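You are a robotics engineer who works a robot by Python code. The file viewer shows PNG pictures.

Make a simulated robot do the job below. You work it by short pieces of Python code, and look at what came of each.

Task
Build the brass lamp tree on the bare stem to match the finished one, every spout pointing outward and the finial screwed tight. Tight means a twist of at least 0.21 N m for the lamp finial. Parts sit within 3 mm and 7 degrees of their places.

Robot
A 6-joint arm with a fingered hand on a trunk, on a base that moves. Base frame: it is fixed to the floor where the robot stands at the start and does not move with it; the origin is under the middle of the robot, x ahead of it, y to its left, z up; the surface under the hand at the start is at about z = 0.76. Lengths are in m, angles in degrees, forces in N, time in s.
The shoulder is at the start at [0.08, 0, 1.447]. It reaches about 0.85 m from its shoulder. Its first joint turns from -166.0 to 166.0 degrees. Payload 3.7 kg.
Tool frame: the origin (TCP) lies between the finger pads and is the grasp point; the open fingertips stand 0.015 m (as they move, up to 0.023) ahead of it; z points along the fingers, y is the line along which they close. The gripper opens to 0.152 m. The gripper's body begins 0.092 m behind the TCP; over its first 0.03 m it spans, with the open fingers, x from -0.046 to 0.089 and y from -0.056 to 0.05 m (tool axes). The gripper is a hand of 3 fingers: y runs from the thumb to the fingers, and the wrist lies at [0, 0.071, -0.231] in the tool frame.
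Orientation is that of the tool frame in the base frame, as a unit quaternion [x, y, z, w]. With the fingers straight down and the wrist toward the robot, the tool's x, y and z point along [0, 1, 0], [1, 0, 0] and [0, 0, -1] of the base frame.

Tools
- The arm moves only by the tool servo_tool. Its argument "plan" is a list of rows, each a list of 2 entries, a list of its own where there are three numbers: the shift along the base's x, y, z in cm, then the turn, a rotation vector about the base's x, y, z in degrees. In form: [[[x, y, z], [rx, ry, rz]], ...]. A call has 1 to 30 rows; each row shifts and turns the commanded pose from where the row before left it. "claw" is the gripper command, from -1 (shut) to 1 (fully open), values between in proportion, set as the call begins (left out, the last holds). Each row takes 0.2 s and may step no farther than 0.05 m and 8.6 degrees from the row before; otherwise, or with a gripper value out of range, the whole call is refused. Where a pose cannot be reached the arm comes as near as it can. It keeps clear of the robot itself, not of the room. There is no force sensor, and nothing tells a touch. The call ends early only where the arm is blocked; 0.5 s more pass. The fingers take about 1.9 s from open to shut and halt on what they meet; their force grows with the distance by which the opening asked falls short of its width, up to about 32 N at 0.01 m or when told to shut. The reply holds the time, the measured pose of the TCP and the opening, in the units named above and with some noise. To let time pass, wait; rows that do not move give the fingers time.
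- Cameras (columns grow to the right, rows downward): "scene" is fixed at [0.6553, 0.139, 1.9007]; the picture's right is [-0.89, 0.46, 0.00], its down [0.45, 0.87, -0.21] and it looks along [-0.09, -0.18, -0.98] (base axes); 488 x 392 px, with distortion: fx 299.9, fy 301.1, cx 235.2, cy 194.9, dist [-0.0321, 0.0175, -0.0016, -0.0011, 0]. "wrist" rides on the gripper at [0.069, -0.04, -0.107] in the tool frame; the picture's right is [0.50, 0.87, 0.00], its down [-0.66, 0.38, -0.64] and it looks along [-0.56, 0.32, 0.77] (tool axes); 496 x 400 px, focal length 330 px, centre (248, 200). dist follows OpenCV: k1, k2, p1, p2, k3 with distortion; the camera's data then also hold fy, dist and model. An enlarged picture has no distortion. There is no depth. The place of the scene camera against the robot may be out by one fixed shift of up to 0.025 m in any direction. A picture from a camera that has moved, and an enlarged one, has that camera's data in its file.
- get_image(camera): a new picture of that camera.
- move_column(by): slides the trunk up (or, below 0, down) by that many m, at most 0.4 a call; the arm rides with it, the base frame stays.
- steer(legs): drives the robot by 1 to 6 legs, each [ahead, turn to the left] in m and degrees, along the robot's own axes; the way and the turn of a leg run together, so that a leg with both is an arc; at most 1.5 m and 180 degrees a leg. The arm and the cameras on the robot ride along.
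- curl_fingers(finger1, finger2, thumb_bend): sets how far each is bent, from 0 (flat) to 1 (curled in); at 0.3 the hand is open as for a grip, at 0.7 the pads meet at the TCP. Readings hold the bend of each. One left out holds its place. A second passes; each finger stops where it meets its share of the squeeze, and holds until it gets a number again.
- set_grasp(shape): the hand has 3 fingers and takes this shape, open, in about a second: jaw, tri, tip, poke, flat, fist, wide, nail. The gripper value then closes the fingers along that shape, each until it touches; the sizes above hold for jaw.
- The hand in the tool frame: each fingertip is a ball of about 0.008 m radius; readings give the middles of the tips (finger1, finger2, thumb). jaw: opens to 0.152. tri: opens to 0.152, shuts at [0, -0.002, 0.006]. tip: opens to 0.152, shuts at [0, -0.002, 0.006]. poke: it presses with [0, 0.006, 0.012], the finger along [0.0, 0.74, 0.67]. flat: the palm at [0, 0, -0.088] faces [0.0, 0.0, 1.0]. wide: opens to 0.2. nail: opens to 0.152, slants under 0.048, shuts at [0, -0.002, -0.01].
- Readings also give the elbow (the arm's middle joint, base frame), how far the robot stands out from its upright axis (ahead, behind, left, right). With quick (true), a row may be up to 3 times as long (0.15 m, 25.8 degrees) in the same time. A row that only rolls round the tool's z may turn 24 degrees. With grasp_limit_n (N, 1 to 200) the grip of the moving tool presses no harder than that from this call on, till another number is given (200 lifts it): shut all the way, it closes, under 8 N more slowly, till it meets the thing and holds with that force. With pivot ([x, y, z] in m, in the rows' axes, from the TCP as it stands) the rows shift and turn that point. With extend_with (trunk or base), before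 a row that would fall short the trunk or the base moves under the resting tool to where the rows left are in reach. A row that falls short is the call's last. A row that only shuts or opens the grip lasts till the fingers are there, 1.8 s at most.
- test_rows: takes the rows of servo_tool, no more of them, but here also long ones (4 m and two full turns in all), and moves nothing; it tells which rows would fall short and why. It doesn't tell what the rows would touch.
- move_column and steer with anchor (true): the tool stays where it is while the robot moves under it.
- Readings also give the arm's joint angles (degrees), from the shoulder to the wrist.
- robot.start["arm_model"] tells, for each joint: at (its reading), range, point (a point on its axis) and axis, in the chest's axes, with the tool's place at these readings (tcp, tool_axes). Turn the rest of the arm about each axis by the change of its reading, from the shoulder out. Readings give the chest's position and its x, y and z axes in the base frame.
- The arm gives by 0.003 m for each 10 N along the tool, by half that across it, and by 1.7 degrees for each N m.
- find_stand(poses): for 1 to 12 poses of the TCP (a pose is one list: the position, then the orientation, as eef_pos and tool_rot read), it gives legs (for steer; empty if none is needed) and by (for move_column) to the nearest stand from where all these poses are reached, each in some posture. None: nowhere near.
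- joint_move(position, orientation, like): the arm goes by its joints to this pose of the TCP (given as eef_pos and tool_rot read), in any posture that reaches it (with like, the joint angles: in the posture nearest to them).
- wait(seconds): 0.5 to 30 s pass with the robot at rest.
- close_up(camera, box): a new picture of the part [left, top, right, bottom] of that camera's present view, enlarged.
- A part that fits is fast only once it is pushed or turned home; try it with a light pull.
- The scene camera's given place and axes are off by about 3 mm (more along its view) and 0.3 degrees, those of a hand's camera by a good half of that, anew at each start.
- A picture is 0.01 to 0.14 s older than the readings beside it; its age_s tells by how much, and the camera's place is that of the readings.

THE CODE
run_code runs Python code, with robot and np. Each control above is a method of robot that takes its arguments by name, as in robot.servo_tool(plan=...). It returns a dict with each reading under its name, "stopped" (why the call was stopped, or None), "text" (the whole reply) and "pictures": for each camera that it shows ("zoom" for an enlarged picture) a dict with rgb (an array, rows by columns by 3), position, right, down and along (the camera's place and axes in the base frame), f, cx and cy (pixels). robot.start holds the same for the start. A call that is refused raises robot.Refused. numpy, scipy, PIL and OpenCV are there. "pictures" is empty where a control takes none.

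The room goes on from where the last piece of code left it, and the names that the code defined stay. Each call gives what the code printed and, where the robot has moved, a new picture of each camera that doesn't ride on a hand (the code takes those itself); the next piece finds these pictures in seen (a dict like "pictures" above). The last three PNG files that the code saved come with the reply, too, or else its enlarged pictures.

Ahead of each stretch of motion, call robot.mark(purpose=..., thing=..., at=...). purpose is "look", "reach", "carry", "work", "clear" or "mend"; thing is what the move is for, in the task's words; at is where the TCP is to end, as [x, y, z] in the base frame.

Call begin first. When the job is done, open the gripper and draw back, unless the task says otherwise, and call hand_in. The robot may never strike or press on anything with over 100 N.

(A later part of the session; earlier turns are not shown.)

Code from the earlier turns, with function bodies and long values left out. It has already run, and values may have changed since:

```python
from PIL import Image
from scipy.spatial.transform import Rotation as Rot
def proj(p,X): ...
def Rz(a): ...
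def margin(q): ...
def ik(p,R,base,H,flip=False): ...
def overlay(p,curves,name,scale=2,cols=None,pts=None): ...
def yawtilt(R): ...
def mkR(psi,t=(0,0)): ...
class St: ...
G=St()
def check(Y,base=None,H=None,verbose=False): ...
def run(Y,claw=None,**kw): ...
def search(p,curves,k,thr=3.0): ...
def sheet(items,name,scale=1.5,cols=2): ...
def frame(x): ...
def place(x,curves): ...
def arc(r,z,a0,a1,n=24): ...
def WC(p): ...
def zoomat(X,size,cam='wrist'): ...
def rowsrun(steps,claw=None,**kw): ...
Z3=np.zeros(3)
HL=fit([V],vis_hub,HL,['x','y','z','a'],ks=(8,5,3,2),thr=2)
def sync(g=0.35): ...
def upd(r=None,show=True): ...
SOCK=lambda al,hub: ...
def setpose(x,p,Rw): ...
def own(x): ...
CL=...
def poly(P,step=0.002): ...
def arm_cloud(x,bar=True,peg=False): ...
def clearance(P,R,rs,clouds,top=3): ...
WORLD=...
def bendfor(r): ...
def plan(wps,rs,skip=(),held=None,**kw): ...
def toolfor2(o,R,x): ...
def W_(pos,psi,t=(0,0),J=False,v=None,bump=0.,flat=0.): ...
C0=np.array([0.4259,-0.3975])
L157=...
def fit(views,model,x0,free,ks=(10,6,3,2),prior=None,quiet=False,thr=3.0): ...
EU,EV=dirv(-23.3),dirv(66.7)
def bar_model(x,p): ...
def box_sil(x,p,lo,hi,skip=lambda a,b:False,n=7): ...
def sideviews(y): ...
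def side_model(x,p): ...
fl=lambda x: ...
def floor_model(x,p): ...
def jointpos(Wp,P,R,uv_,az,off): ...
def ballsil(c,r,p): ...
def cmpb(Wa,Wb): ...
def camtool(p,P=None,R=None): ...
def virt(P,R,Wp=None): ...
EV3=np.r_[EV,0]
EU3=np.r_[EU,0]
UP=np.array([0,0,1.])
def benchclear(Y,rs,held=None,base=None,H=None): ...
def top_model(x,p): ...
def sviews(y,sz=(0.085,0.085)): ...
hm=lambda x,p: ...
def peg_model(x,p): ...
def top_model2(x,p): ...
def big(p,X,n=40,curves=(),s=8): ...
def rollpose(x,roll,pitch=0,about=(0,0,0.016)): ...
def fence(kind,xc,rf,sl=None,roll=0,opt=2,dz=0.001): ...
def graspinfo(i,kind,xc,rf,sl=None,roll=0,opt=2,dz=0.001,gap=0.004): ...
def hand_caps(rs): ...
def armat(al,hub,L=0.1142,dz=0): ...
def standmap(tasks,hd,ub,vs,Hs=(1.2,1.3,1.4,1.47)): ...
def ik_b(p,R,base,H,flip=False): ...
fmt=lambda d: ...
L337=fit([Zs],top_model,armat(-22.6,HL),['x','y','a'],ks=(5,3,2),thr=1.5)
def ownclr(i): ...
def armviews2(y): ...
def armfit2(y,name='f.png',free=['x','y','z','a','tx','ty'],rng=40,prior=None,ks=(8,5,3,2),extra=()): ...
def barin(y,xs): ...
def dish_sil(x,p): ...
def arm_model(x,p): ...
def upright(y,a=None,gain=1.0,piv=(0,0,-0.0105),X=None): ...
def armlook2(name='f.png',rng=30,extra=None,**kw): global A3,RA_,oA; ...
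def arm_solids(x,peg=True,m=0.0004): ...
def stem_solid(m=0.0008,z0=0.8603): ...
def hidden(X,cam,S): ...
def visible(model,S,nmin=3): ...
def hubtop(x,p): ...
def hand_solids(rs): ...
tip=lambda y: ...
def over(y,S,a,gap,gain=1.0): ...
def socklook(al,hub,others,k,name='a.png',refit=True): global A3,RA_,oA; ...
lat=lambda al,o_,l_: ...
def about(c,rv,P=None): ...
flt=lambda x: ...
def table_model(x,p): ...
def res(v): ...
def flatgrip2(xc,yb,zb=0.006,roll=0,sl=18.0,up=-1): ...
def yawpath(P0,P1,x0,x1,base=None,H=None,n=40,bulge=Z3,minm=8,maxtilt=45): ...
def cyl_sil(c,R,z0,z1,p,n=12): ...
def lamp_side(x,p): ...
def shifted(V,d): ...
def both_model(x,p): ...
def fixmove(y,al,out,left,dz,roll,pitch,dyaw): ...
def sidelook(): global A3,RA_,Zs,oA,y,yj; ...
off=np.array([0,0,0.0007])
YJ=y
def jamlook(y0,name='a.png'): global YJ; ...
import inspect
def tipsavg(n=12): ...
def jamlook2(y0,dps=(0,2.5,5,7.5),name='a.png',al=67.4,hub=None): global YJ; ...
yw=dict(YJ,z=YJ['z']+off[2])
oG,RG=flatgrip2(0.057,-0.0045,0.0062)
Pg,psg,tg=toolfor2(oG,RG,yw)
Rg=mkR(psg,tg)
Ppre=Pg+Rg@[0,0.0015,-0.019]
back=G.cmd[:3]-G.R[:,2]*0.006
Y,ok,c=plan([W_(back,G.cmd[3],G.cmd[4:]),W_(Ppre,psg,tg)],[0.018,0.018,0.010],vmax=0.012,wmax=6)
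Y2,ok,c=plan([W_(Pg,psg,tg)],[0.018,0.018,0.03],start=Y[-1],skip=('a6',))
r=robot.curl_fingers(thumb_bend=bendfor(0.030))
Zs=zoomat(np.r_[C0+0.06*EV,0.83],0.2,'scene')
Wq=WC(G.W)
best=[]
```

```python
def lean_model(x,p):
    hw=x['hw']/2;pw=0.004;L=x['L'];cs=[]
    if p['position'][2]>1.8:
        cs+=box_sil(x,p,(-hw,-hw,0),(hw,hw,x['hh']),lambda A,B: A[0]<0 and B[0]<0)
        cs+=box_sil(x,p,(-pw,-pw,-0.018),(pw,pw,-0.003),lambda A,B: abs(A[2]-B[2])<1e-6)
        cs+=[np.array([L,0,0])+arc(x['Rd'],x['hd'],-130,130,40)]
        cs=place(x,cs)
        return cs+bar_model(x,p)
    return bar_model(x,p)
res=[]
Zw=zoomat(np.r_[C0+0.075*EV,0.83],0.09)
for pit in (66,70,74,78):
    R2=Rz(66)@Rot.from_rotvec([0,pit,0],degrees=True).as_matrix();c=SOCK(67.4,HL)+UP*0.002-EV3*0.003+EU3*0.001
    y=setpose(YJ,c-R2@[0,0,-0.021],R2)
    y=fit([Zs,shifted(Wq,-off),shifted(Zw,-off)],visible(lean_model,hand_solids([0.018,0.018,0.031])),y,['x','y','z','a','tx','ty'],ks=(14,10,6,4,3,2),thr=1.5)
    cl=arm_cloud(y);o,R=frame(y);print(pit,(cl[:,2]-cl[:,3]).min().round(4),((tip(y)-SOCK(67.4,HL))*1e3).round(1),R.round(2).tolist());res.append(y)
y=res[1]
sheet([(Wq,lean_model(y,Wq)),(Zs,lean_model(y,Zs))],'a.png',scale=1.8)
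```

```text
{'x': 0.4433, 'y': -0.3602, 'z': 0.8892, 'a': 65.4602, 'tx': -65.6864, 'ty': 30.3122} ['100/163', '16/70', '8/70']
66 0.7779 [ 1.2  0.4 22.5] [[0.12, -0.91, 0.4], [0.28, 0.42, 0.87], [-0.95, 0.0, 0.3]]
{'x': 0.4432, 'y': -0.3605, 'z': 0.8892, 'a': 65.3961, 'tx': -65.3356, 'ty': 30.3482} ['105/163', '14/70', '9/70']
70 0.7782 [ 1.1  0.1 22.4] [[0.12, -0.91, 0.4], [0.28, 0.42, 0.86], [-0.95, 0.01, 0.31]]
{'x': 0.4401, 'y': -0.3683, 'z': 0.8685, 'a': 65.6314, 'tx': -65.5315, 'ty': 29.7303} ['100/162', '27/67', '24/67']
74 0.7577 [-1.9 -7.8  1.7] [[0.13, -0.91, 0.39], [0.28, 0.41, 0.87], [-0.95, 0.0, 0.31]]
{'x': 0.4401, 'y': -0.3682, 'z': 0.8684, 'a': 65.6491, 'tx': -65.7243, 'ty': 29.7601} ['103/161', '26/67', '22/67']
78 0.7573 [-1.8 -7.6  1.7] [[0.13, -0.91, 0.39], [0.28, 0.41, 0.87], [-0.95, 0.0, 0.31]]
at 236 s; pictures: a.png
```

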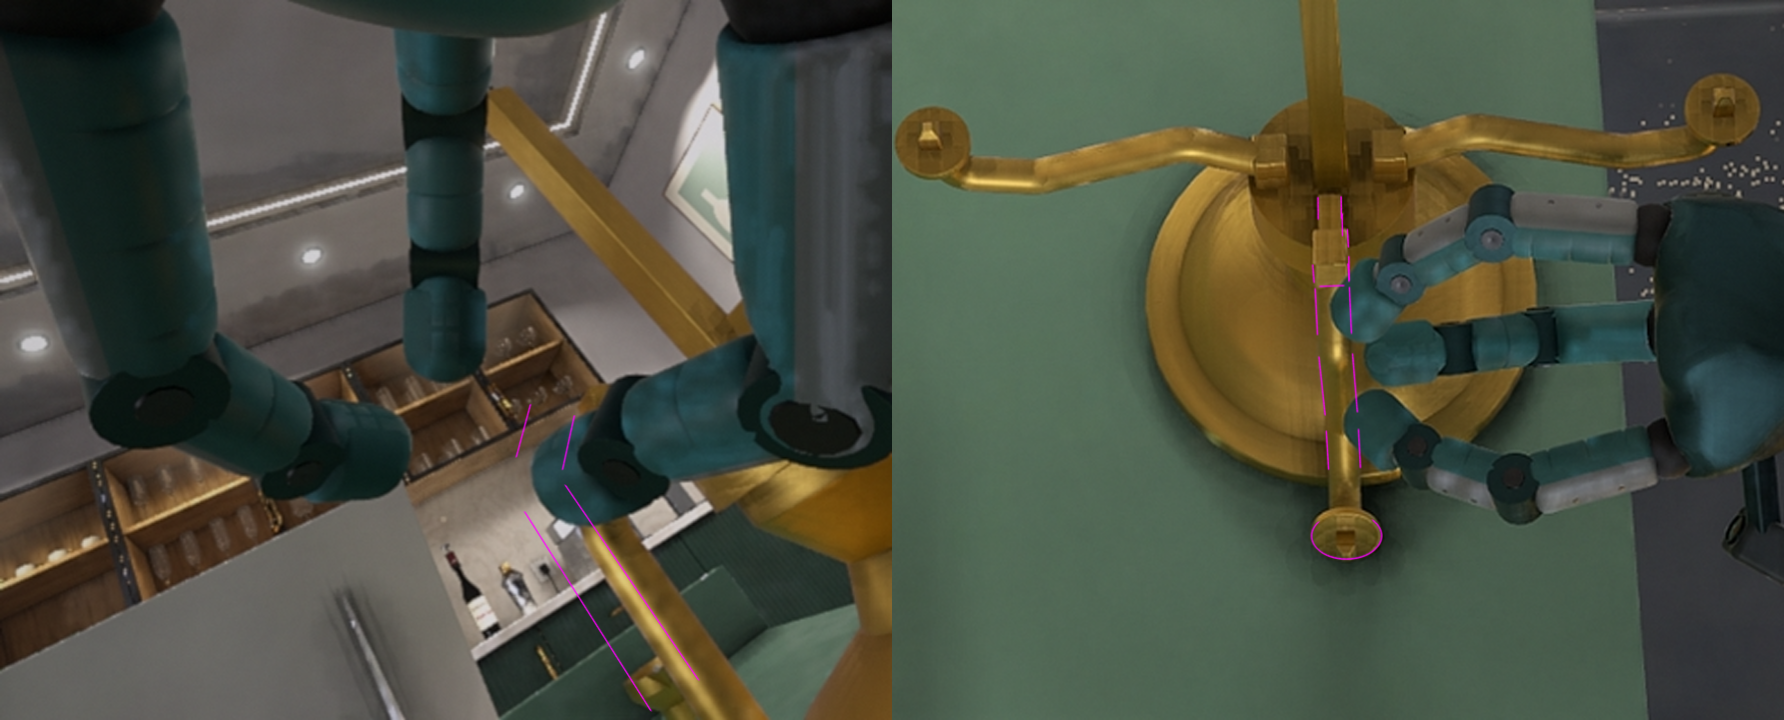

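```python
y=dict(res[3]);y['z']+=0.002;y['y']+=0.001;y['x']+=0.0004
y=fit([Zs,shifted(Wq,-off),shifted(Zw,-off)],visible(lean_model,hand_solids([0.018,0.018,0.031])),y,['x','y','z','a','tx','ty'],ks=(6,4,3,2),thr=1.5)
YL=y;o,R=frame(y);print('pitch',np.degrees(np.arccos(R[2,2])))
c=poly(CL['L'],0.0005)
for s in (0,0.0284,0.04,0.057,0.07,0.0825,0.1,0.1142):
    p=o+R@[s,0,np.interp(s,*c.T)];print(s,'u %.4f v %.4f z %.4f'%((p[:2]-C0)@EU,(p[:2]-C0)@EV,p[2]))
p=o+R@[0.1142+0.0129,0,0.033];print('dish low',p[2])
sheet([(Wq,side_model(y,Wq)),(Zw,side_model(y,Zw))],'a.png',scale=1.8)
print(WORLD['foot'][::40].round(3))
yw=dict(YL,z=YL['z']+off[2])
WORLD['a6']=arm_cloud(yw,peg=True)
for roll in (0,):
  for xc in (0.045,0.052,0.057):
    oG,RG=flatgrip2(xc,-0.0045,0.0062,roll=roll)
    Pg,psg,tg=toolfor2(oG,RG,yw);Rg=mkR(psg,tg);q=ik(Pg,Rg,G.base,G.H)
    print(xc,Pg,psg,tg,Rg.round(2).tolist(),q,margin(q),clearance(Pg,Rg,[0.018,0.018,0.026],{k:WORLD[k] for k in ['stem','hubL','L157','foot','cup5']},4));benchclear(np.array([np.r_[Pg,psg,tg]]),[0.018,0.018,0.026])
```

```text
{'x': 0.44, 'y': -0.3684, 'z': 0.8686, 'a': 65.6574, 'tx': -65.5356, 'ty': 29.609} ['104/162', '26/67', '19/67']
pitch 71.91392475943279
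0 u 0.0016 v 0.0424 z 0.8719
0.0284 u 0.0020 v 0.0636 z 0.8490
0.04 u 0.0020 v 0.0637 z 0.8368
0.057 u 0.0020 v 0.0637 z 0.8189
0.07 u 0.0020 v 0.0637 z 0.8052
0.0825 u 0.0020 v 0.0638 z 0.7921
0.1 u 0.0022 v 0.0732 z 0.7768
0.1142 u 0.0026 v 0.0954 z 0.7691
dish low 0.7580565842233244
[[ 0.497 -0.398  0.765  0.004]
 [ 0.379 -0.451  0.765  0.004]
 [ 0.414 -0.335  0.767  0.004]
 [ 0.49  -0.405  0.767  0.004]
 [ 0.435 -0.452  0.773  0.005]
 [ 0.407 -0.439  0.78   0.005]
 [ 0.44  -0.431  0.786  0.005]
 [ 0.421 -0.412  0.805  0.005]]
0.045 [ 0.4492 -0.3331  0.8322] 65.59140731847387 [-37.0799 -82.037 ] [[0.0, 0.41, 0.91], [0.0, 0.91, -0.41], [-1.0, 0.0, 0.0]] [ -33.4654   -0.2359    0.       94.2631   74.2708  -14.7033 -163.6951] 8.304924014108934 [(-2.1, 'thm', 'hubL'), (-1.1, 'thd', 'hubL'), (6.1, 'tht', 'hubL'), (8.5, 'thp', 'hubL')]
  bench (-0.008, 'cam', 0)
0.052 [ 0.4492 -0.3331  0.8249] 65.59140731847387 [-37.0799 -82.037 ] [[0.0, 0.41, 0.91], [0.0, 0.91, -0.41], [-1.0, 0.0, 0.0]] [ -33.4669   -0.1409    0.       92.5539   80.3509  -14.3467 -169.9756] 2.024392617070731 [(4.0, 'thm', 'hubL'), (5.0, 'thd', 'hubL'), (7.4, 'thm', 'foot'), (8.4, 'thd', 'foot')]
  bench (-0.009, 'cam', 0)
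0.057 [ 0.4492 -0.3331  0.8196] 65.59140731847387 [-37.0799 -82.037 ] [[0.0, 0.41, 0.91], [0.0, 0.91, -0.41], [-1.0, 0.0, 0.0]] [ -33.468    -0.0511    0.       91.3056   84.8682  -14.1965 -174.6366] -2.636579988683451 [(6.7, 'thm', 'foot'), (7.7, 'thd', 'foot'), (8.8, 'thm', 'hubL'), (9.8, 'thd', 'hubL')]
  bench (-0.009, 'cam', 0)
at 236 s; pictures: a.png
```

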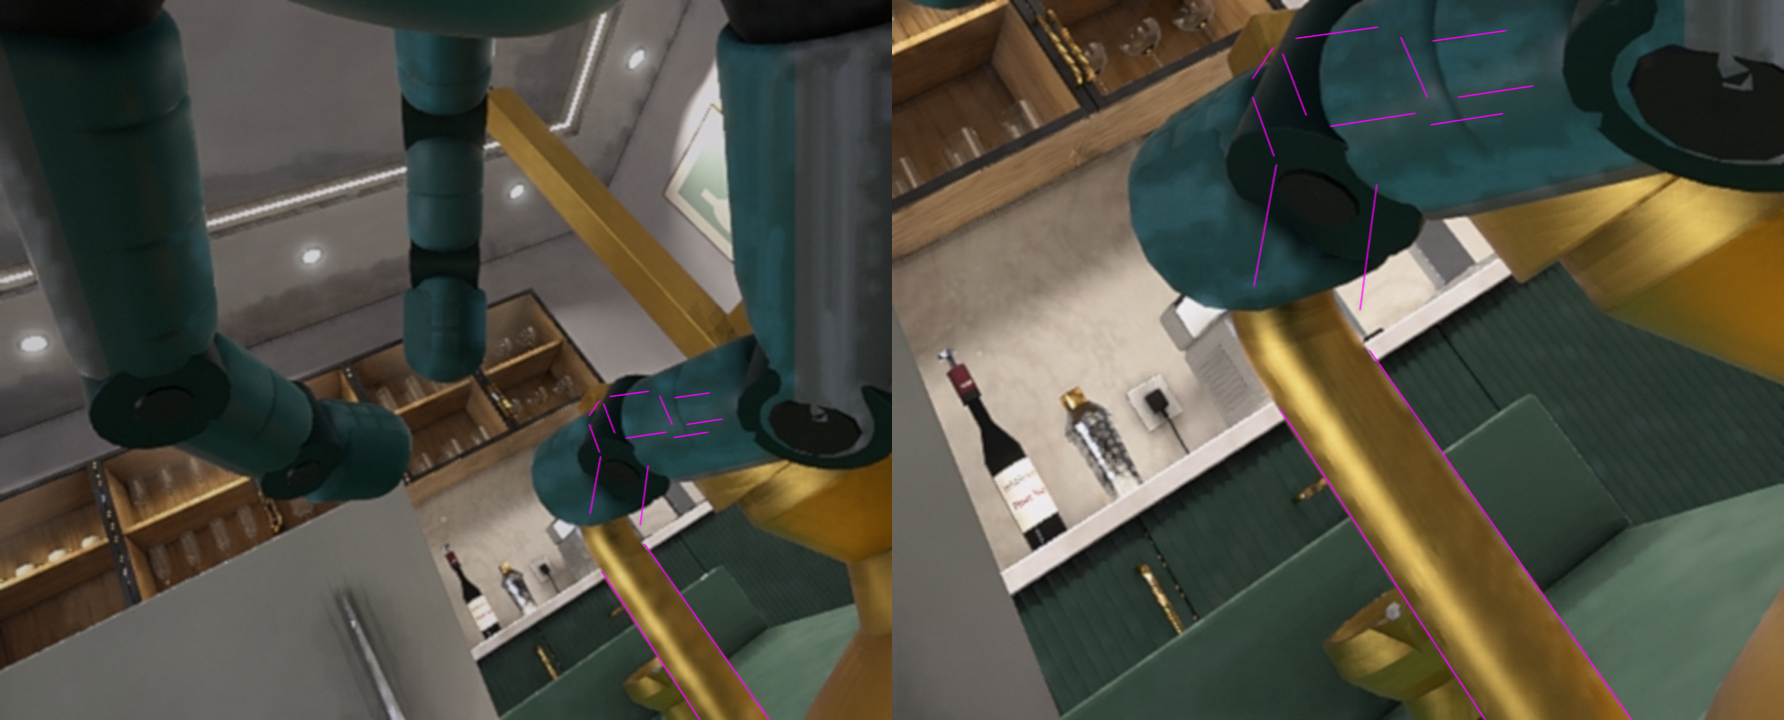

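```python
Zs2=zoomat(np.r_[C0,0.88],0.33,'scene')
for nm,x in (('L157',L157),('L337',L337)):
    y=fit([Zs2],visible(both_model,hand_solids([0.018,0.018,0.031])),dict(x),['x','y','a'],ks=(8,6,4,3,2),thr=1.5);print(nm,'old a',x['a'],'new',y['a'],(np.array([y['x'],y['y']])-C0))
    globals()['n'+nm]=y
o1,R1_=frame(nL157);o2,R2_=frame(nL337);dd=(o2+R2_@[0.1142,0,0.034])-(o1+R1_@[0.1142,0,0.034]);print('dish line',np.degrees(np.arctan2(dd[1],dd[0])),'head line',np.degrees(np.arctan2(*(o2-o1)[1::-1])),(o1+o2)/2)
def sidegrip(xc,yb,zb,gam,kind='L',sl=18.0):
    """thumb on top, fence under; gam: hand leans from the side towards the top"""
    c=poly(CL[kind],0.0005);hc=np.interp(xc,*c.T);s=np.radians(sl);g=np.radians(gam)
    n=np.array([np.sin(s),0,np.cos(s)]);e=np.array([0,-1.,0]);zt=e*np.cos(g)-n*np.sin(g);yt=-n*np.cos(g)-e*np.sin(g)
    Rt=np.stack([np.cross(yt,zt),yt,zt],1);tcp=np.array([xc,0,hc])-Rt@[0,yb,zb];return -Rt.T@tcp,Rt.T
tgt=armat(65.6,HL)
cl={k:WORLD[k] for k in ['stem','hubL','L157','foot','cup5']}
for gam in (0,10,20,30,40):
  for xc in (0.046,0.052):
    oG,RG=sidegrip(xc,-0.0045,0.0065,gam)
    Pg,psg,tg=toolfor2(oG,RG,yw);Rg=mkR(psg,tg);q=ik(Pg,Rg,G.base,G.H)
    Pi,psi_,ti=toolfor2(oG,RG,tgt);Ri=mkR(psi_,ti);qi=ik(Pi,Ri,G.base,G.H)
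    print(gam,xc,'pick',None if q is None else q.round(0),round(margin(q)),clearance(Pg,Rg,[0.016,0.016,0.026],cl,2),end='');benchclear(np.array([np.r_[Pg,psg,tg]]),[0.016,0.016,0.026])
    print('      ins',None if qi is None else qi.round(0),round(margin(qi)),clearance(Pi,Ri,[0.018,0.018,0.014],cl,3))
Image.fromarray(overlay(Zs2,both_model(nL157,Zs2)+both_model(nL337,Zs2),None,2.5)).save('a.png')
```

```text
Traceback (most recent call last):
  File "code167", line 19, in m
    cs=model(x,p);cv=model(dict(x,**x['vis']),p) if 'vis' in x else cs;out=[]
  File "code191", line 16, in both_model
    def both_model(x,p): return arm_model(dict(x,peg=0),p) if p['position'][2]>1.8 else side_model(x,p)
                                ~~~~~~~~~^^^^^^^^^^^^^^^^^
  File "code159", line 12, in arm_model
    return place(x,cs)+bar_model(x,p)
                       ~~~~~~~~~^^^^^
  File "code97", line 15, in bar_model
    t=np.gradient(P,axis=0);n=np.cross(t,cam-P);n/=np.linalg.norm(n,axis=1,keepdims=True);out+=[P+n*x['rb'],P-n*x['rb']]
                                                                                                    ~^^^^^^
KeyError: 'rb'
at 236 s; pictures: 829_zoom.png
```

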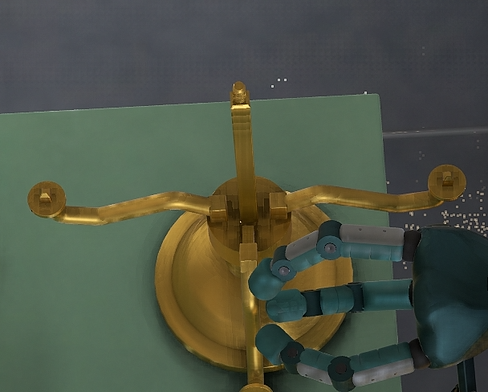

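```python
AM={k:v for k,v in YJ.items() if k not in('x','y','z','a','tx','ty')}
def armat(al,hub,L=0.1142,dz=0): S=SOCK(al,hub);return dict(AM,x=S[0],y=S[1],z=S[2]+dz,a=al,tx=0,ty=0,L=L)
for nm,x in (('L157',L157),('L337',L337)):
    x=dict(AM,**{k:x[k] for k in('x','y','z','a','tx','ty')})
    y=fit([Zs2],visible(both_model,hand_solids([0.018,0.018,0.031])),dict(x),['x','y','a'],ks=(8,6,4,3,2),thr=1.5);print(nm,'old a',x['a'],'new',y['a'],(np.array([y['x'],y['y']])-C0))
    globals()['n'+nm]=y
o1,R1_=frame(nL157);o2,R2_=frame(nL337);dd=(o2+R2_@[0.1142,0,0.034])-(o1+R1_@[0.1142,0,0.034]);print('dish line',np.degrees(np.arctan2(dd[1],dd[0])),'head line',np.degrees(np.arctan2(*(o2-o1)[1::-1])),(o1+o2)/2)
def sidegrip(xc,yb,zb,gam,kind='L',sl=18.0):
    """thumb on top, fence under; gam: hand leans from the side towards the top"""
    c=poly(CL[kind],0.0005);hc=np.interp(xc,*c.T);s=np.radians(sl);g=np.radians(gam)
    n=np.array([np.sin(s),0,np.cos(s)]);e=np.array([0,-1.,0]);zt=e*np.cos(g)-n*np.sin(g);yt=-n*np.cos(g)-e*np.sin(g)
    Rt=np.stack([np.cross(yt,zt),yt,zt],1);tcp=np.array([xc,0,hc])-Rt@[0,yb,zb];return -Rt.T@tcp,Rt.T
tgt=armat(65.6,HL)
cl={k:WORLD[k] for k in ['stem','hubL','L157','foot','cup5']}
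for gam in (0,10,20,30,40):
  for xc in (0.046,0.052):
    oG,RG=sidegrip(xc,-0.0045,0.0065,gam)
    Pg,psg,tg=toolfor2(oG,RG,yw);Rg=mkR(psg,tg);q=ik(Pg,Rg,G.base,G.H)
    Pi,psi_,ti=toolfor2(oG,RG,tgt);Ri=mkR(psi_,ti);qi=ik(Pi,Ri,G.base,G.H)
    print(gam,xc,'pick',None if q is None else q.round(0),round(margin(q)),clearance(Pg,Rg,[0.016,0.016,0.026],cl,2),end='');benchclear(np.array([np.r_[Pg,psg,tg]]),[0.016,0.016,0.026])
    print('      ins',None if qi is None else qi.round(0),round(margin(qi)),clearance(Pi,Ri,[0.018,0.018,0.014],cl,3))
Image.fromarray(overlay(Zs2,both_model(nL157,Zs2)+both_model(nL337,Zs2),None,2.5)).save('a.png')
```

```text
{'x': 0.4062, 'y': -0.3889, 'a': 155.2493} ['125/182']
L157 old a 155.61180876367857 new 155.24931201176486 [-0.0197  0.0086]
{'x': 0.4455, 'y': -0.4067, 'a': -23.2701} ['125/196']
L337 old a -21.402689018558497 new -23.27011524926408 [ 0.0196 -0.0092]
dish line -24.064026433078418 head line -24.347696388279054 [ 0.4259 -0.3978  0.8604]
0 0.046 pick [ -22.   24.    0.   60.   88. -106.   -6.] 9 [(-2.4, 'f2p', 'foot'), (0.4, 'f2m', 'foot')]  bench (0.014, 'f2p', 0)
      ins [-25.  15.   0.  69. 129. -84.  54.] 31 [(3.3, 'f1m', 'hubL'), (4.5, 'f1d', 'hubL'), (6.0, 'f1p', 'L157')]
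0 0.052 pick [ -22.   24.    0.   58.   88. -106.   -8.] 9 [(-8.0, 'f2p', 'foot'), (-4.5, 'f2m', 'foot')]  bench (0.008, 'f2p', 0)
      ins [-25.  14.   0.  70. 129. -83.  54.] 32 [(6.2, 'f1m', 'hubL'), (7.6, 'f1d', 'hubL'), (11.5, 'f1p', 'L157')]
10 0.046 pick [-23.  15.   0.  74.  90. -95.  -1.] 20 [(2.1, 'f2p', 'foot'), (5.6, 'f2m', 'foot')]  bench (0.014, 'f2p', 0)
      ins [-24.  11.   0.  84. 118. -73.  65.] 42 [(3.4, 'f1p', 'L157'), (6.9, 'f1m', 'L157'), (7.9, 'f1m', 'hubL')]
10 0.052 pick [-23.  16.   0.  72.  90. -95.  -2.] 20 [(-2.0, 'f2p', 'foot'), (0.6, 'f2m', 'foot')]  bench (0.008, 'f2p', 0)
      ins [-25.  10.   0.  84. 118. -73.  65.] 42 [(9.6, 'f1p', 'L157'), (10.7, 'f1m', 'hubL'), (11.7, 'f1d', 'hubL')]
20 0.046 pick [-26.   8.   0.  84.  90. -82.   2.] 33 [(6.6, 'f2p', 'foot'), (10.1, 'f2m', 'foot')]  bench (0.014, 'f2p', 0)
      ins [-25.   9.   0.  95. 105. -66.  78.] 49 [(3.8, 'f1p', 'L157'), (7.3, 'f1m', 'L157'), (12.2, 'f1d', 'hubL')]
20 0.052 pick [-26.   8.   0.  82.  90. -82.   1.] 33 [(0.7, 'f2p', 'foot'), (4.2, 'f2m', 'foot')]  bench (0.008, 'f2p', 0)
      ins [-26.   8.   0.  96. 105. -65.  78.] 50 [(10.0, 'f1p', 'L157'), (13.5, 'f1m', 'L157'), (14.9, 'f1m', 'hubL')]
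30 0.046 pick [-30.   2.   0.  91.  89. -67.   4.] 48 [(9.7, 'f2p', 'foot'), (13.2, 'f2m', 'foot')]  bench (0.014, 'f2p', 0)
      ins [-27.   9.   0. 105.  89. -62.  93.] 42 [(8.2, 'f1p', 'L157'), (11.7, 'f1m', 'L157'), (14.5, 'f1d', 'hubL')]
30 0.052 pick [-30.   2.   0.  90.  89. -67.   2.] 48 [(4.6, 'f2p', 'foot'), (8.0, 'f2m', 'foot')]  bench (0.008, 'f2p', 0)
      ins [-28.   8.   0. 105.  89. -62.  93.] 42 [(13.6, 'f1p', 'L157'), (17.1, 'f1m', 'L157'), (17.8, 'f1d', 'hubL')]
40 0.046 pick [-37.  -2.   0.  96.  87. -51.   5.] 51 [(14.1, 'f2p', 'foot'), (16.8, 'f1t', 'hubL')]  bench (0.014, 'f2p', 0)
      ins [-30.  10.   0. 111.  72. -63. 108.] 36 [(14.7, 'f1p', 'L157'), (17.0, 'f1d', 'hubL'), (17.4, 'f1t', 'hubL')]
40 0.052 pick [-37.  -2.   0.  95.  88. -51.   3.] 52 [(9.8, 'f2p', 'foot'), (11.7, 'f2m', 'foot')]  bench (0.008, 'f2p', 0)
      ins [-31.   9.   0. 112.  71. -62. 108.] 35 [(19.2, 'f1p', 'L157'), (20.1, 'f1d', 'hubL'), (21.1, 'f1t', 'hubL')]
at 236 s; pictures: a.png
```

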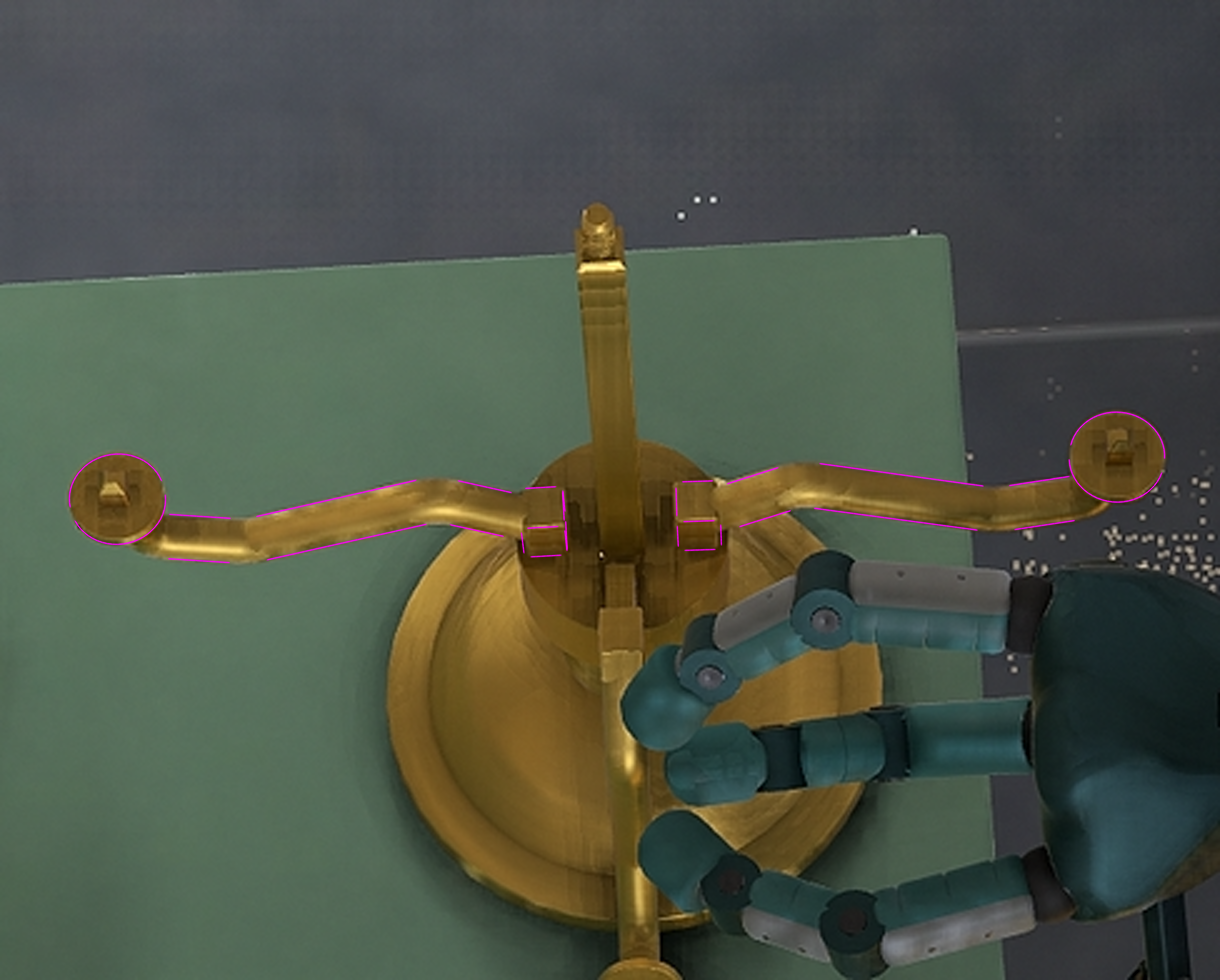

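```python
HL['a']=-24.3;HL['x'],HL['y']=0.4259,-0.3977
L157,L337=nL157,nL337;WORLD['L157']=arm_cloud(L157);WORLD['L337']=arm_cloud(L337)
oG,RG=sidegrip(0.049,-0.0045,0.0065,24)
Pg,psg,tg=toolfor2(oG,RG,yw);Rg=mkR(psg,tg);print(Pg,psg,tg,Rg.round(2))
Ppre=Pg+Rg@[0,0.003,-0.021]
rs=[0.018,0.018,0.031]
def slerpw(R0,R1,s):
    R=Rot.from_rotvec(Rot.from_matrix(R1@R0.T).as_rotvec()*s).as_matrix()@R0;y,t=yawtilt(R);return y,t
R0=mkR(G.cmd[3],G.cmd[4:]);print(Rot.from_matrix(Rg@R0.T).as_rotvec(degrees=True))
P0=G.cmd[:3];wp=[]
for s,P in ((0.08,P0-EU3*0.016+EV3*0.004),(0.3,P0-EU3*0.022+EV3*0.012-UP*0.008),(0.55,P0-EU3*0.022+EV3*0.012-UP*0.022),(0.8,Ppre-Rg[:,2]*0.012+UP*0.018),(1,Ppre)):
    y_,t_=slerpw(R0,Rg,s);wp.append(W_(P,y_,t_))
Y,ok,c=plan(wp,rs,top=None) if False else plan(wp,rs);benchclear(Y,rs);check(Y,verbose=True)
Y2,ok,c=plan([W_(Pg+Rg@[0,0.002,0],psg,tg)],rs,start=Y[-1])
```

```text
[ 0.4453 -0.3379  0.828 ] -138.412387085305 [-67.2137 -59.8379] [[-0.   -0.75  0.66]
 [-0.   -0.66 -0.75]
 [ 1.   -0.   -0.  ]]
[ 93.3344 -77.6263 -23.3578]
rows 17 min margin 22.2 end margin 35.9 max joint step 5.2 max tilt 92.3
  clear mm [(13.0, 'a6', 'tht', 1), (16.9, 'foot', 'f2p', 17), (24.6, 'hubL', 'f1t', 17)]
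  bench (0.01, 'f2p', 17)
rows 17 min margin 22.2 end margin 35.9 max joint step 5.2 max tilt 92.3
[  0.444  -0.31    0.891   4.452 -35.076 -72.582] [-32.   7.   0. 121.  20. -84. -64.]
[  0.439  -0.306   0.891   0.445 -35.749 -73.271] [-31.   7.   0. 121.  23. -86. -62.]
[  0.431  -0.3     0.89   -7.731 -37.297 -74.459] [-29.   6.   0. 121.  28. -89. -57.]
[  0.43   -0.296   0.888 -16.201 -39.22  -75.296] [-28.   5.   0. 120.  32. -90. -52.]
[  0.429  -0.294   0.886 -24.72  -41.213 -76.063] [-26.   5.   0. 119.  36. -91. -47.]
[  0.428  -0.291   0.883 -33.326 -43.281 -76.681] [-26.   4.   0. 118.  40. -92. -42.]
[  0.428  -0.29    0.88  -42.359 -45.713 -76.564] [-25.   4.   0. 116.  45. -93. -37.]
[  0.428  -0.29    0.876 -51.598 -48.331 -76.062] [-24.   4.   0. 114.  49. -93. -32.]
[  0.428  -0.29    0.873 -60.838 -50.955 -75.539] [-24.   3.   0. 112.  53. -92. -28.]
[  0.428  -0.291   0.869 -70.13  -53.54  -74.824] [-23.   3.   0. 110.  58. -92. -24.]
[  0.427  -0.296   0.864 -79.636 -55.966 -73.323] [-23.   3.   0. 107.  62. -91. -20.]
[  0.425  -0.302   0.858 -89.221 -58.317 -71.473] [-22.   3.   0. 104.  66. -90. -16.]
[  0.423  -0.308   0.852 -98.809 -60.66  -69.608] [-22.   4.   0. 100.  71. -89. -12.]
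[   0.422   -0.314    0.846 -108.364  -62.825  -67.635] [-22.   4.   0.  97.  76. -87.  -9.]
[   0.424   -0.318    0.841 -117.789  -64.363  -65.296] [-22.   4.   0.  94.  80. -85.  -5.]
[   0.426   -0.321    0.835 -127.159  -65.662  -62.819] [-23.   4.   0.  92.  84. -83.  -1.]
[   0.428   -0.323    0.83  -134.66   -66.696  -60.832] [-24.   3.   0.  90.  88. -80.   1.]
[   0.429   -0.324    0.828 -138.412  -67.214  -59.838] [-24.   3.   0.  89.  90. -79.   3.]
rows 2 min margin 37.2 end margin 38.3 max joint step 1.8 max tilt 90.0
  clear mm [(1.7, 'a6', 'f1d', 2), (3.6, 'foot', 'f2p', 2), (11.9, 'hubL', 'f1t', 2)]
at 236 s; pictures: none, as the robot has not moved
```

```python
robot.mark(purpose='mend',thing='long arm',at=[float(v) for v in Pg])
r=run(Y);sync()
Wc=WC(G.W);VV=sideviews(yw)
hs=hand_solids([0.018,0.018,0.031])
y=fit([Wc]+VV,visible(side_model,hs),dict(yw),['x','y','z','a','tx','ty'],ks=(12,8,6,4,3,2),thr=1.5)
print((frame(y)[0]-frame(yw)[0])*1e3,Rot.from_matrix(frame(y)[1]@frame(yw)[1].T).as_rotvec(degrees=True));print(barin(y,[0.034,0.049,0.064]))
sheet([(Wc,side_model(y,Wc))]+[(V,side_model(y,V)) for V in VV],'a.png',scale=1.5)
```

```text
t=239.3 P=[ 0.43   -0.3254  0.8275] psi=-138.4 tilt=[-67.3 -59.5] w=0.0278 H=1.190 q=[-25, 3, 0, 89, 89, -79, 3]
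  lag mm/deg [ 0.4 -0.8 -0.5] [ 0.05 -0.05  0.27]
{'x': 0.4435, 'y': -0.3778, 'z': 0.868, 'a': 70.0422, 'tx': -61.5914, 'ty': 28.1643} ['81/165', '18/165', '40/165', '74/165']
[ 3.4947 -9.4603 -1.2972] [5.6154 2.2376 1.3429]
[[ 0.0176 -0.0045  0.0322]
 [ 0.0019 -0.0051  0.0307]
 [-0.0138 -0.0057  0.0292]]
at 239 s; pictures: scene, a.png
```

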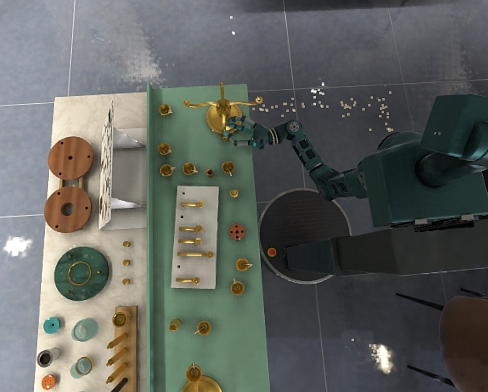

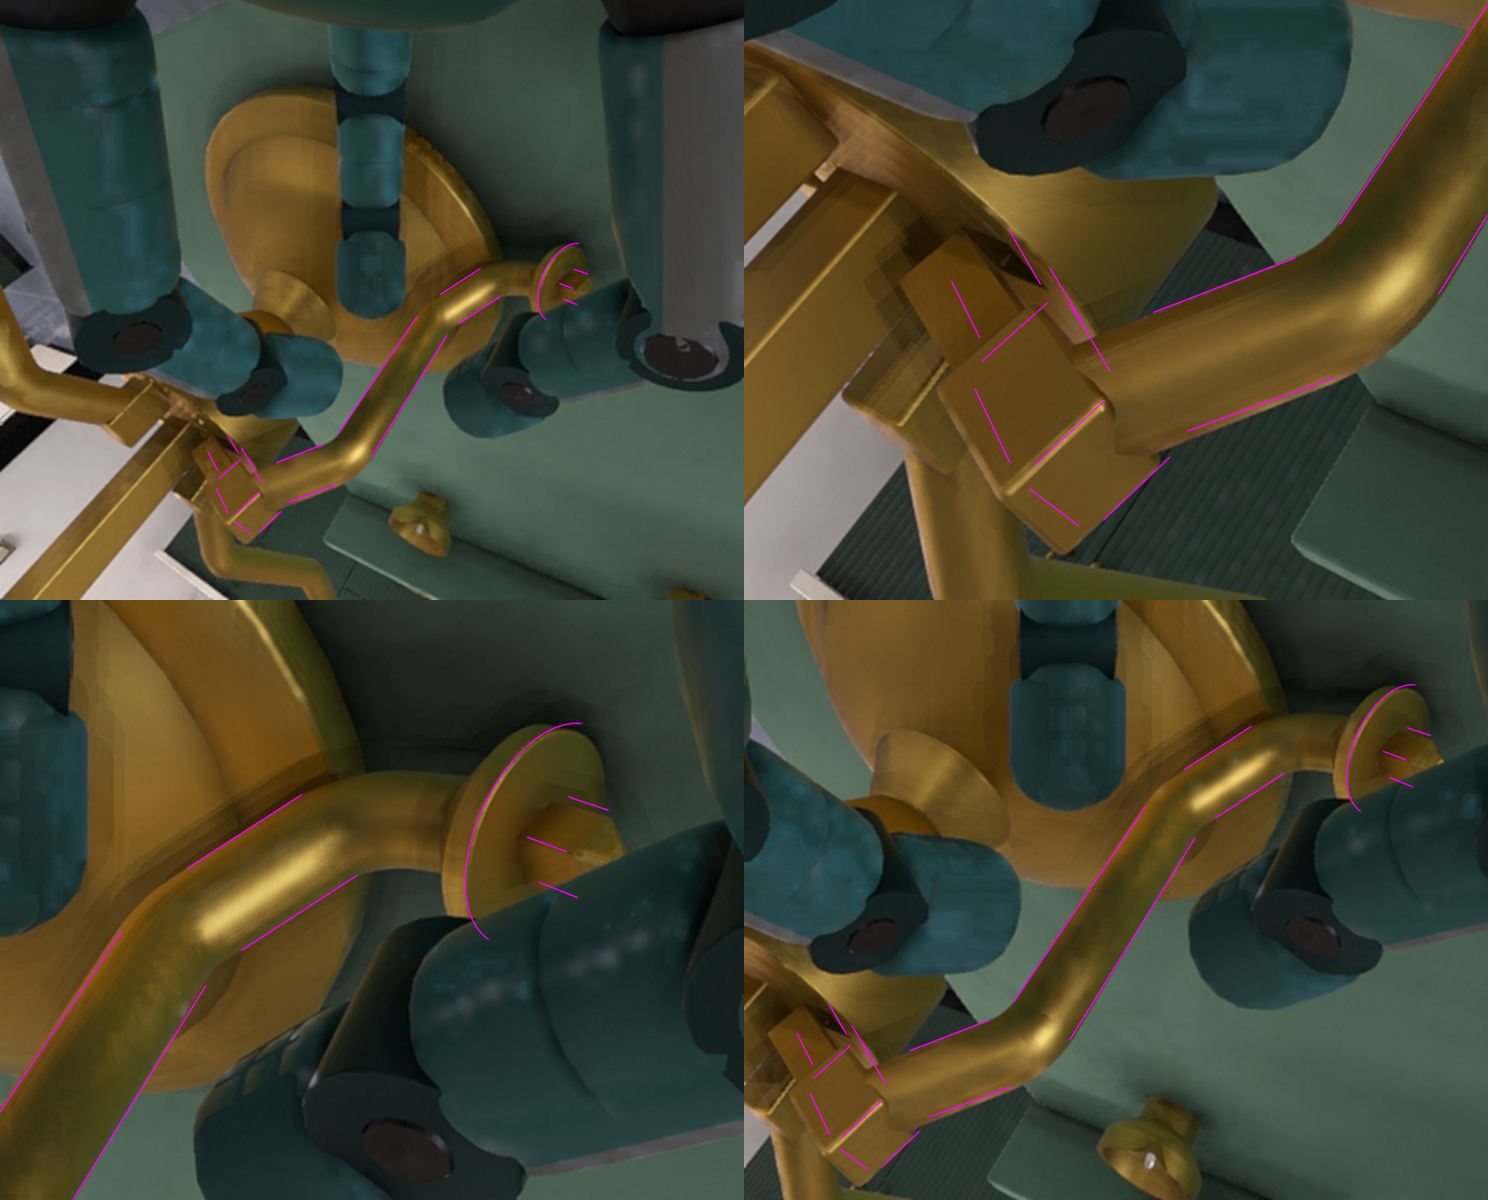

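```python
import io,contextlib
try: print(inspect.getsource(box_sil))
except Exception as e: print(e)
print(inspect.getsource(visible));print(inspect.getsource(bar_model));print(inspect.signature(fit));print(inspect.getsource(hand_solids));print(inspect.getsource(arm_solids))
def score(views,model,y):
    sc=0;tot=0
    for V in views:
        cs=model(y,V)
        if not len(cs): continue
        e,n,w=search(V,cs,3,1.5);sc+=((w>0)&(np.abs(((proj(V,np.concatenate(cs))-e)*n).sum(1))<1)).sum();tot+=len(w)
    return int(sc),tot
def multifit(views,model,y0,keys=('x','y','z','a','tx','ty'),n=8,sp_=0.0025,sa=1.5,ks=(12,8,5,3,2),seed=0,show=3,**kw):
    rng=np.random.default_rng(seed);res=[]
    for i in range(n):
        y=dict(y0)
        if i:
            for k in keys: y[k]=y[k]+rng.normal()*(sp_ if k in 'xyz' else sa)
        try:
            with contextlib.redirect_stdout(io.StringIO()): y=fit(views,model,y,list(keys),ks=ks,thr=1.5,**kw)
        except Exception as e: continue
        res.append((score(views,model,y),y))
    res.sort(key=lambda t:-t[0][0])
    for s,y in res[:show]: print('  ',s,{k:round(float(y[k]),4 if k in 'xyz' else 1) for k in keys})
    return res[0][1]
y=multifit([Wc]+VV,visible(side_model,hs),dict(yw,z=yw['z']+0.002))
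print((frame(y)[0]-frame(yw)[0])*1e3,Rot.from_matrix(frame(y)[1]@frame(yw)[1].T).as_rotvec(degrees=True));print(barin(y,[0.034,0.049,0.064]))
Zs=zoomat(np.r_[C0+0.06*EV,0.83],0.2,'scene')
sheet([(Zs,lean_model(y,Zs))]+[(V,side_model(y,V)) for V in VV],'a.png',scale=1.5)
```

```text
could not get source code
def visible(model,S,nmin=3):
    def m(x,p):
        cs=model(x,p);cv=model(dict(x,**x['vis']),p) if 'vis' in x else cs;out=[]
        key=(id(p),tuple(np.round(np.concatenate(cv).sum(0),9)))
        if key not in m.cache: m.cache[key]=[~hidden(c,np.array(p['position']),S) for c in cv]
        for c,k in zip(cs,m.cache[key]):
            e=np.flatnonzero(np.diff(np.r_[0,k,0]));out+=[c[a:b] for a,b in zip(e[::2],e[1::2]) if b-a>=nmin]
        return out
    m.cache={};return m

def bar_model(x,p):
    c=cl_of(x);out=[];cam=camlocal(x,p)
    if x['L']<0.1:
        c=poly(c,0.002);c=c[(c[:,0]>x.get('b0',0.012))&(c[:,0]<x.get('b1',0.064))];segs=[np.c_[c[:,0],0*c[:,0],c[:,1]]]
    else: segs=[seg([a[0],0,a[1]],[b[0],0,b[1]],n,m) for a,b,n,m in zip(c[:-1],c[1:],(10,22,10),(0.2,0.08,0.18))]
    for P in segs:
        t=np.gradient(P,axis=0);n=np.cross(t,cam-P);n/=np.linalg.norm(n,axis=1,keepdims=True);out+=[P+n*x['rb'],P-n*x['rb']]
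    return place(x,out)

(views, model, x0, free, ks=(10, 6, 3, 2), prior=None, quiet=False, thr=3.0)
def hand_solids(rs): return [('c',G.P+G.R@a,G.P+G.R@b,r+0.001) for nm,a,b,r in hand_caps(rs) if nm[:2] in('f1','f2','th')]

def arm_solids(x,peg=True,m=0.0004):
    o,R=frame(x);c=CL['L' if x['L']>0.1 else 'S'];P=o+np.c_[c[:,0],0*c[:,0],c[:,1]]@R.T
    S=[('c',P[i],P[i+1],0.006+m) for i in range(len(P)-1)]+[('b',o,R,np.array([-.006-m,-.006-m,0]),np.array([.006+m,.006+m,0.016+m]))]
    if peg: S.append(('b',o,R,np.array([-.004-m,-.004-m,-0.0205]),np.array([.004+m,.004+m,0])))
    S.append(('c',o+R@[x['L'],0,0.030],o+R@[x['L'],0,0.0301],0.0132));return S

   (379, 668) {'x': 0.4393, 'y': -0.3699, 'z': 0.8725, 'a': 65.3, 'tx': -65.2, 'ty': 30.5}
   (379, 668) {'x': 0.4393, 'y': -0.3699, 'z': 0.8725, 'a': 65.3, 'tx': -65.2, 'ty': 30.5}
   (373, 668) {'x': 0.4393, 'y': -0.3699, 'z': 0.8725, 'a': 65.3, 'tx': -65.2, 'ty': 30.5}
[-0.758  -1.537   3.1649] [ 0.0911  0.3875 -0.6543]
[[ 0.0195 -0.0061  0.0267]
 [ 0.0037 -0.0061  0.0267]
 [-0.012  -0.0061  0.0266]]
at 239 s; pictures: a.png
```

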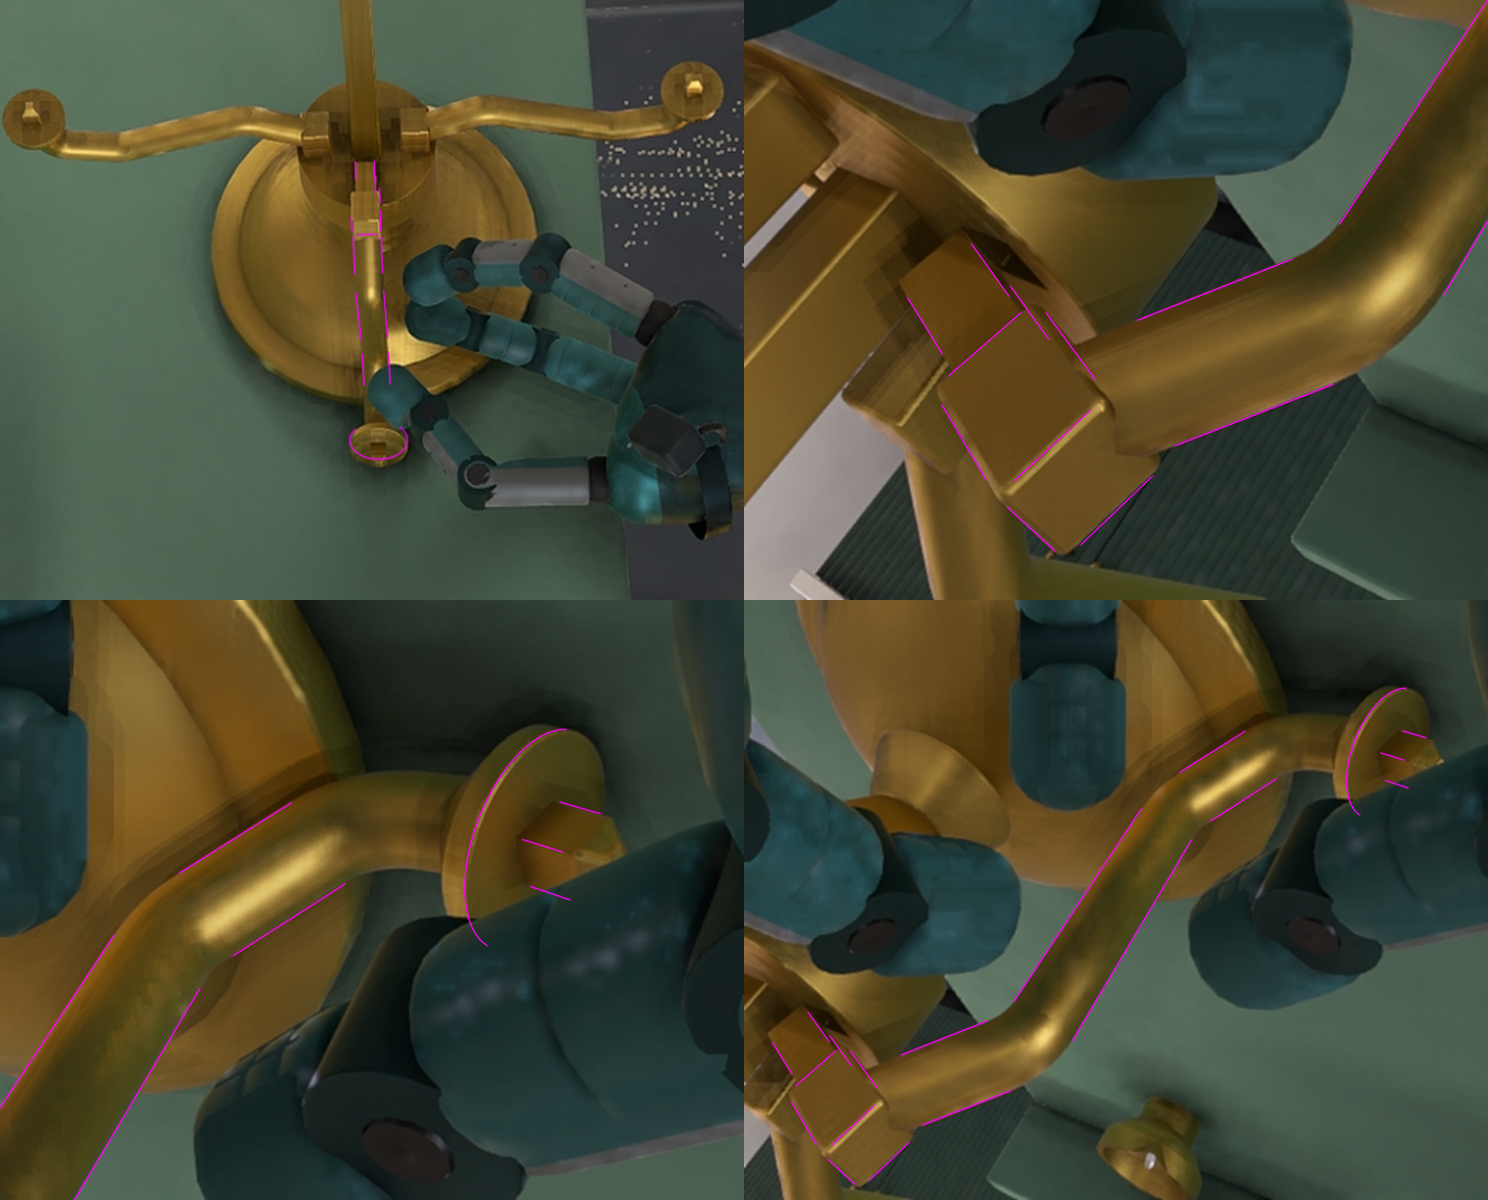

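```python
yw=dict(y);WORLD['a6']=arm_cloud(yw,peg=True)
d1=G.R@[0.003,0.0003,0.0165];d2=G.R@[0,-0.0018,0.0036]
r=rowsrun([(d1*0.3,Z3),(d1*0.4,Z3),(d1*0.3,Z3),(d2*0.7,Z3),(d2*0.3,Z3)])
def alook(y0,rs,name='a.png',n=4,model=None,xs=(0.034,0.049,0.064),**kw):
    model=model or side_model
    Wc=WC(G.W);VV=sideviews(y0) if y0['L']>0.1 else shortviews(y0);m=visible(model,hand_solids(rs))
    y=multifit([Wc]+VV,m,dict(y0),n=n,sp_=0.001,sa=0.8,ks=(8,5,3,2),show=2,**kw)
    print('moved mm',((frame(y)[0]-frame(y0)[0])*1e3).round(1),'deg',Rot.from_matrix(frame(y)[1]@frame(y0)[1].T).as_rotvec(degrees=True).round(1),'own',own(y),'a',round(y['a'],1));print(barin(y,xs),G.last['fingertips'])
    sheet([(Wc,m(y,Wc))]+[(V,m(y,V)) for V in VV],name,scale=1.5);return y
y=alook(yw,[0.018,0.018,0.031])
```

```text
t=240.5 P=[ 0.4416 -0.3388  0.8296] psi=-138.3 tilt=[-67.4 -59.5] w=0.0278 H=1.190 q=[-27, 6, 0, 87, 89, -77, 3]
  cmd [   0.4437   -0.3386    0.8308 -138.3957  -67.2311  -59.7424] lag mm [-1.6  0.  -1. ]
   (309, 624) {'x': 0.4379, 'y': -0.3704, 'z': 0.8709, 'a': 64.9, 'tx': -64.1, 'ty': 31.4}
   (308, 628) {'x': 0.4379, 'y': -0.3702, 'z': 0.8709, 'a': 64.9, 'tx': -64.2, 'ty': 31.4}
moved mm [-1.3 -0.5 -1.6] deg [ 0.8  0.3 -0.8] own [ 1.3  71.38] a 64.9
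[[ 0.0161 -0.0052  0.0086]
 [ 0.0003 -0.0053  0.0083]
 [-0.0154 -0.0054  0.0081]] [[0.0165, 0.0083, 0.0058], [-0.0157, 0.0088, 0.0071], [-0.0003, -0.0311, 0.0056]]
at 241 s; pictures: scene, a.png
```

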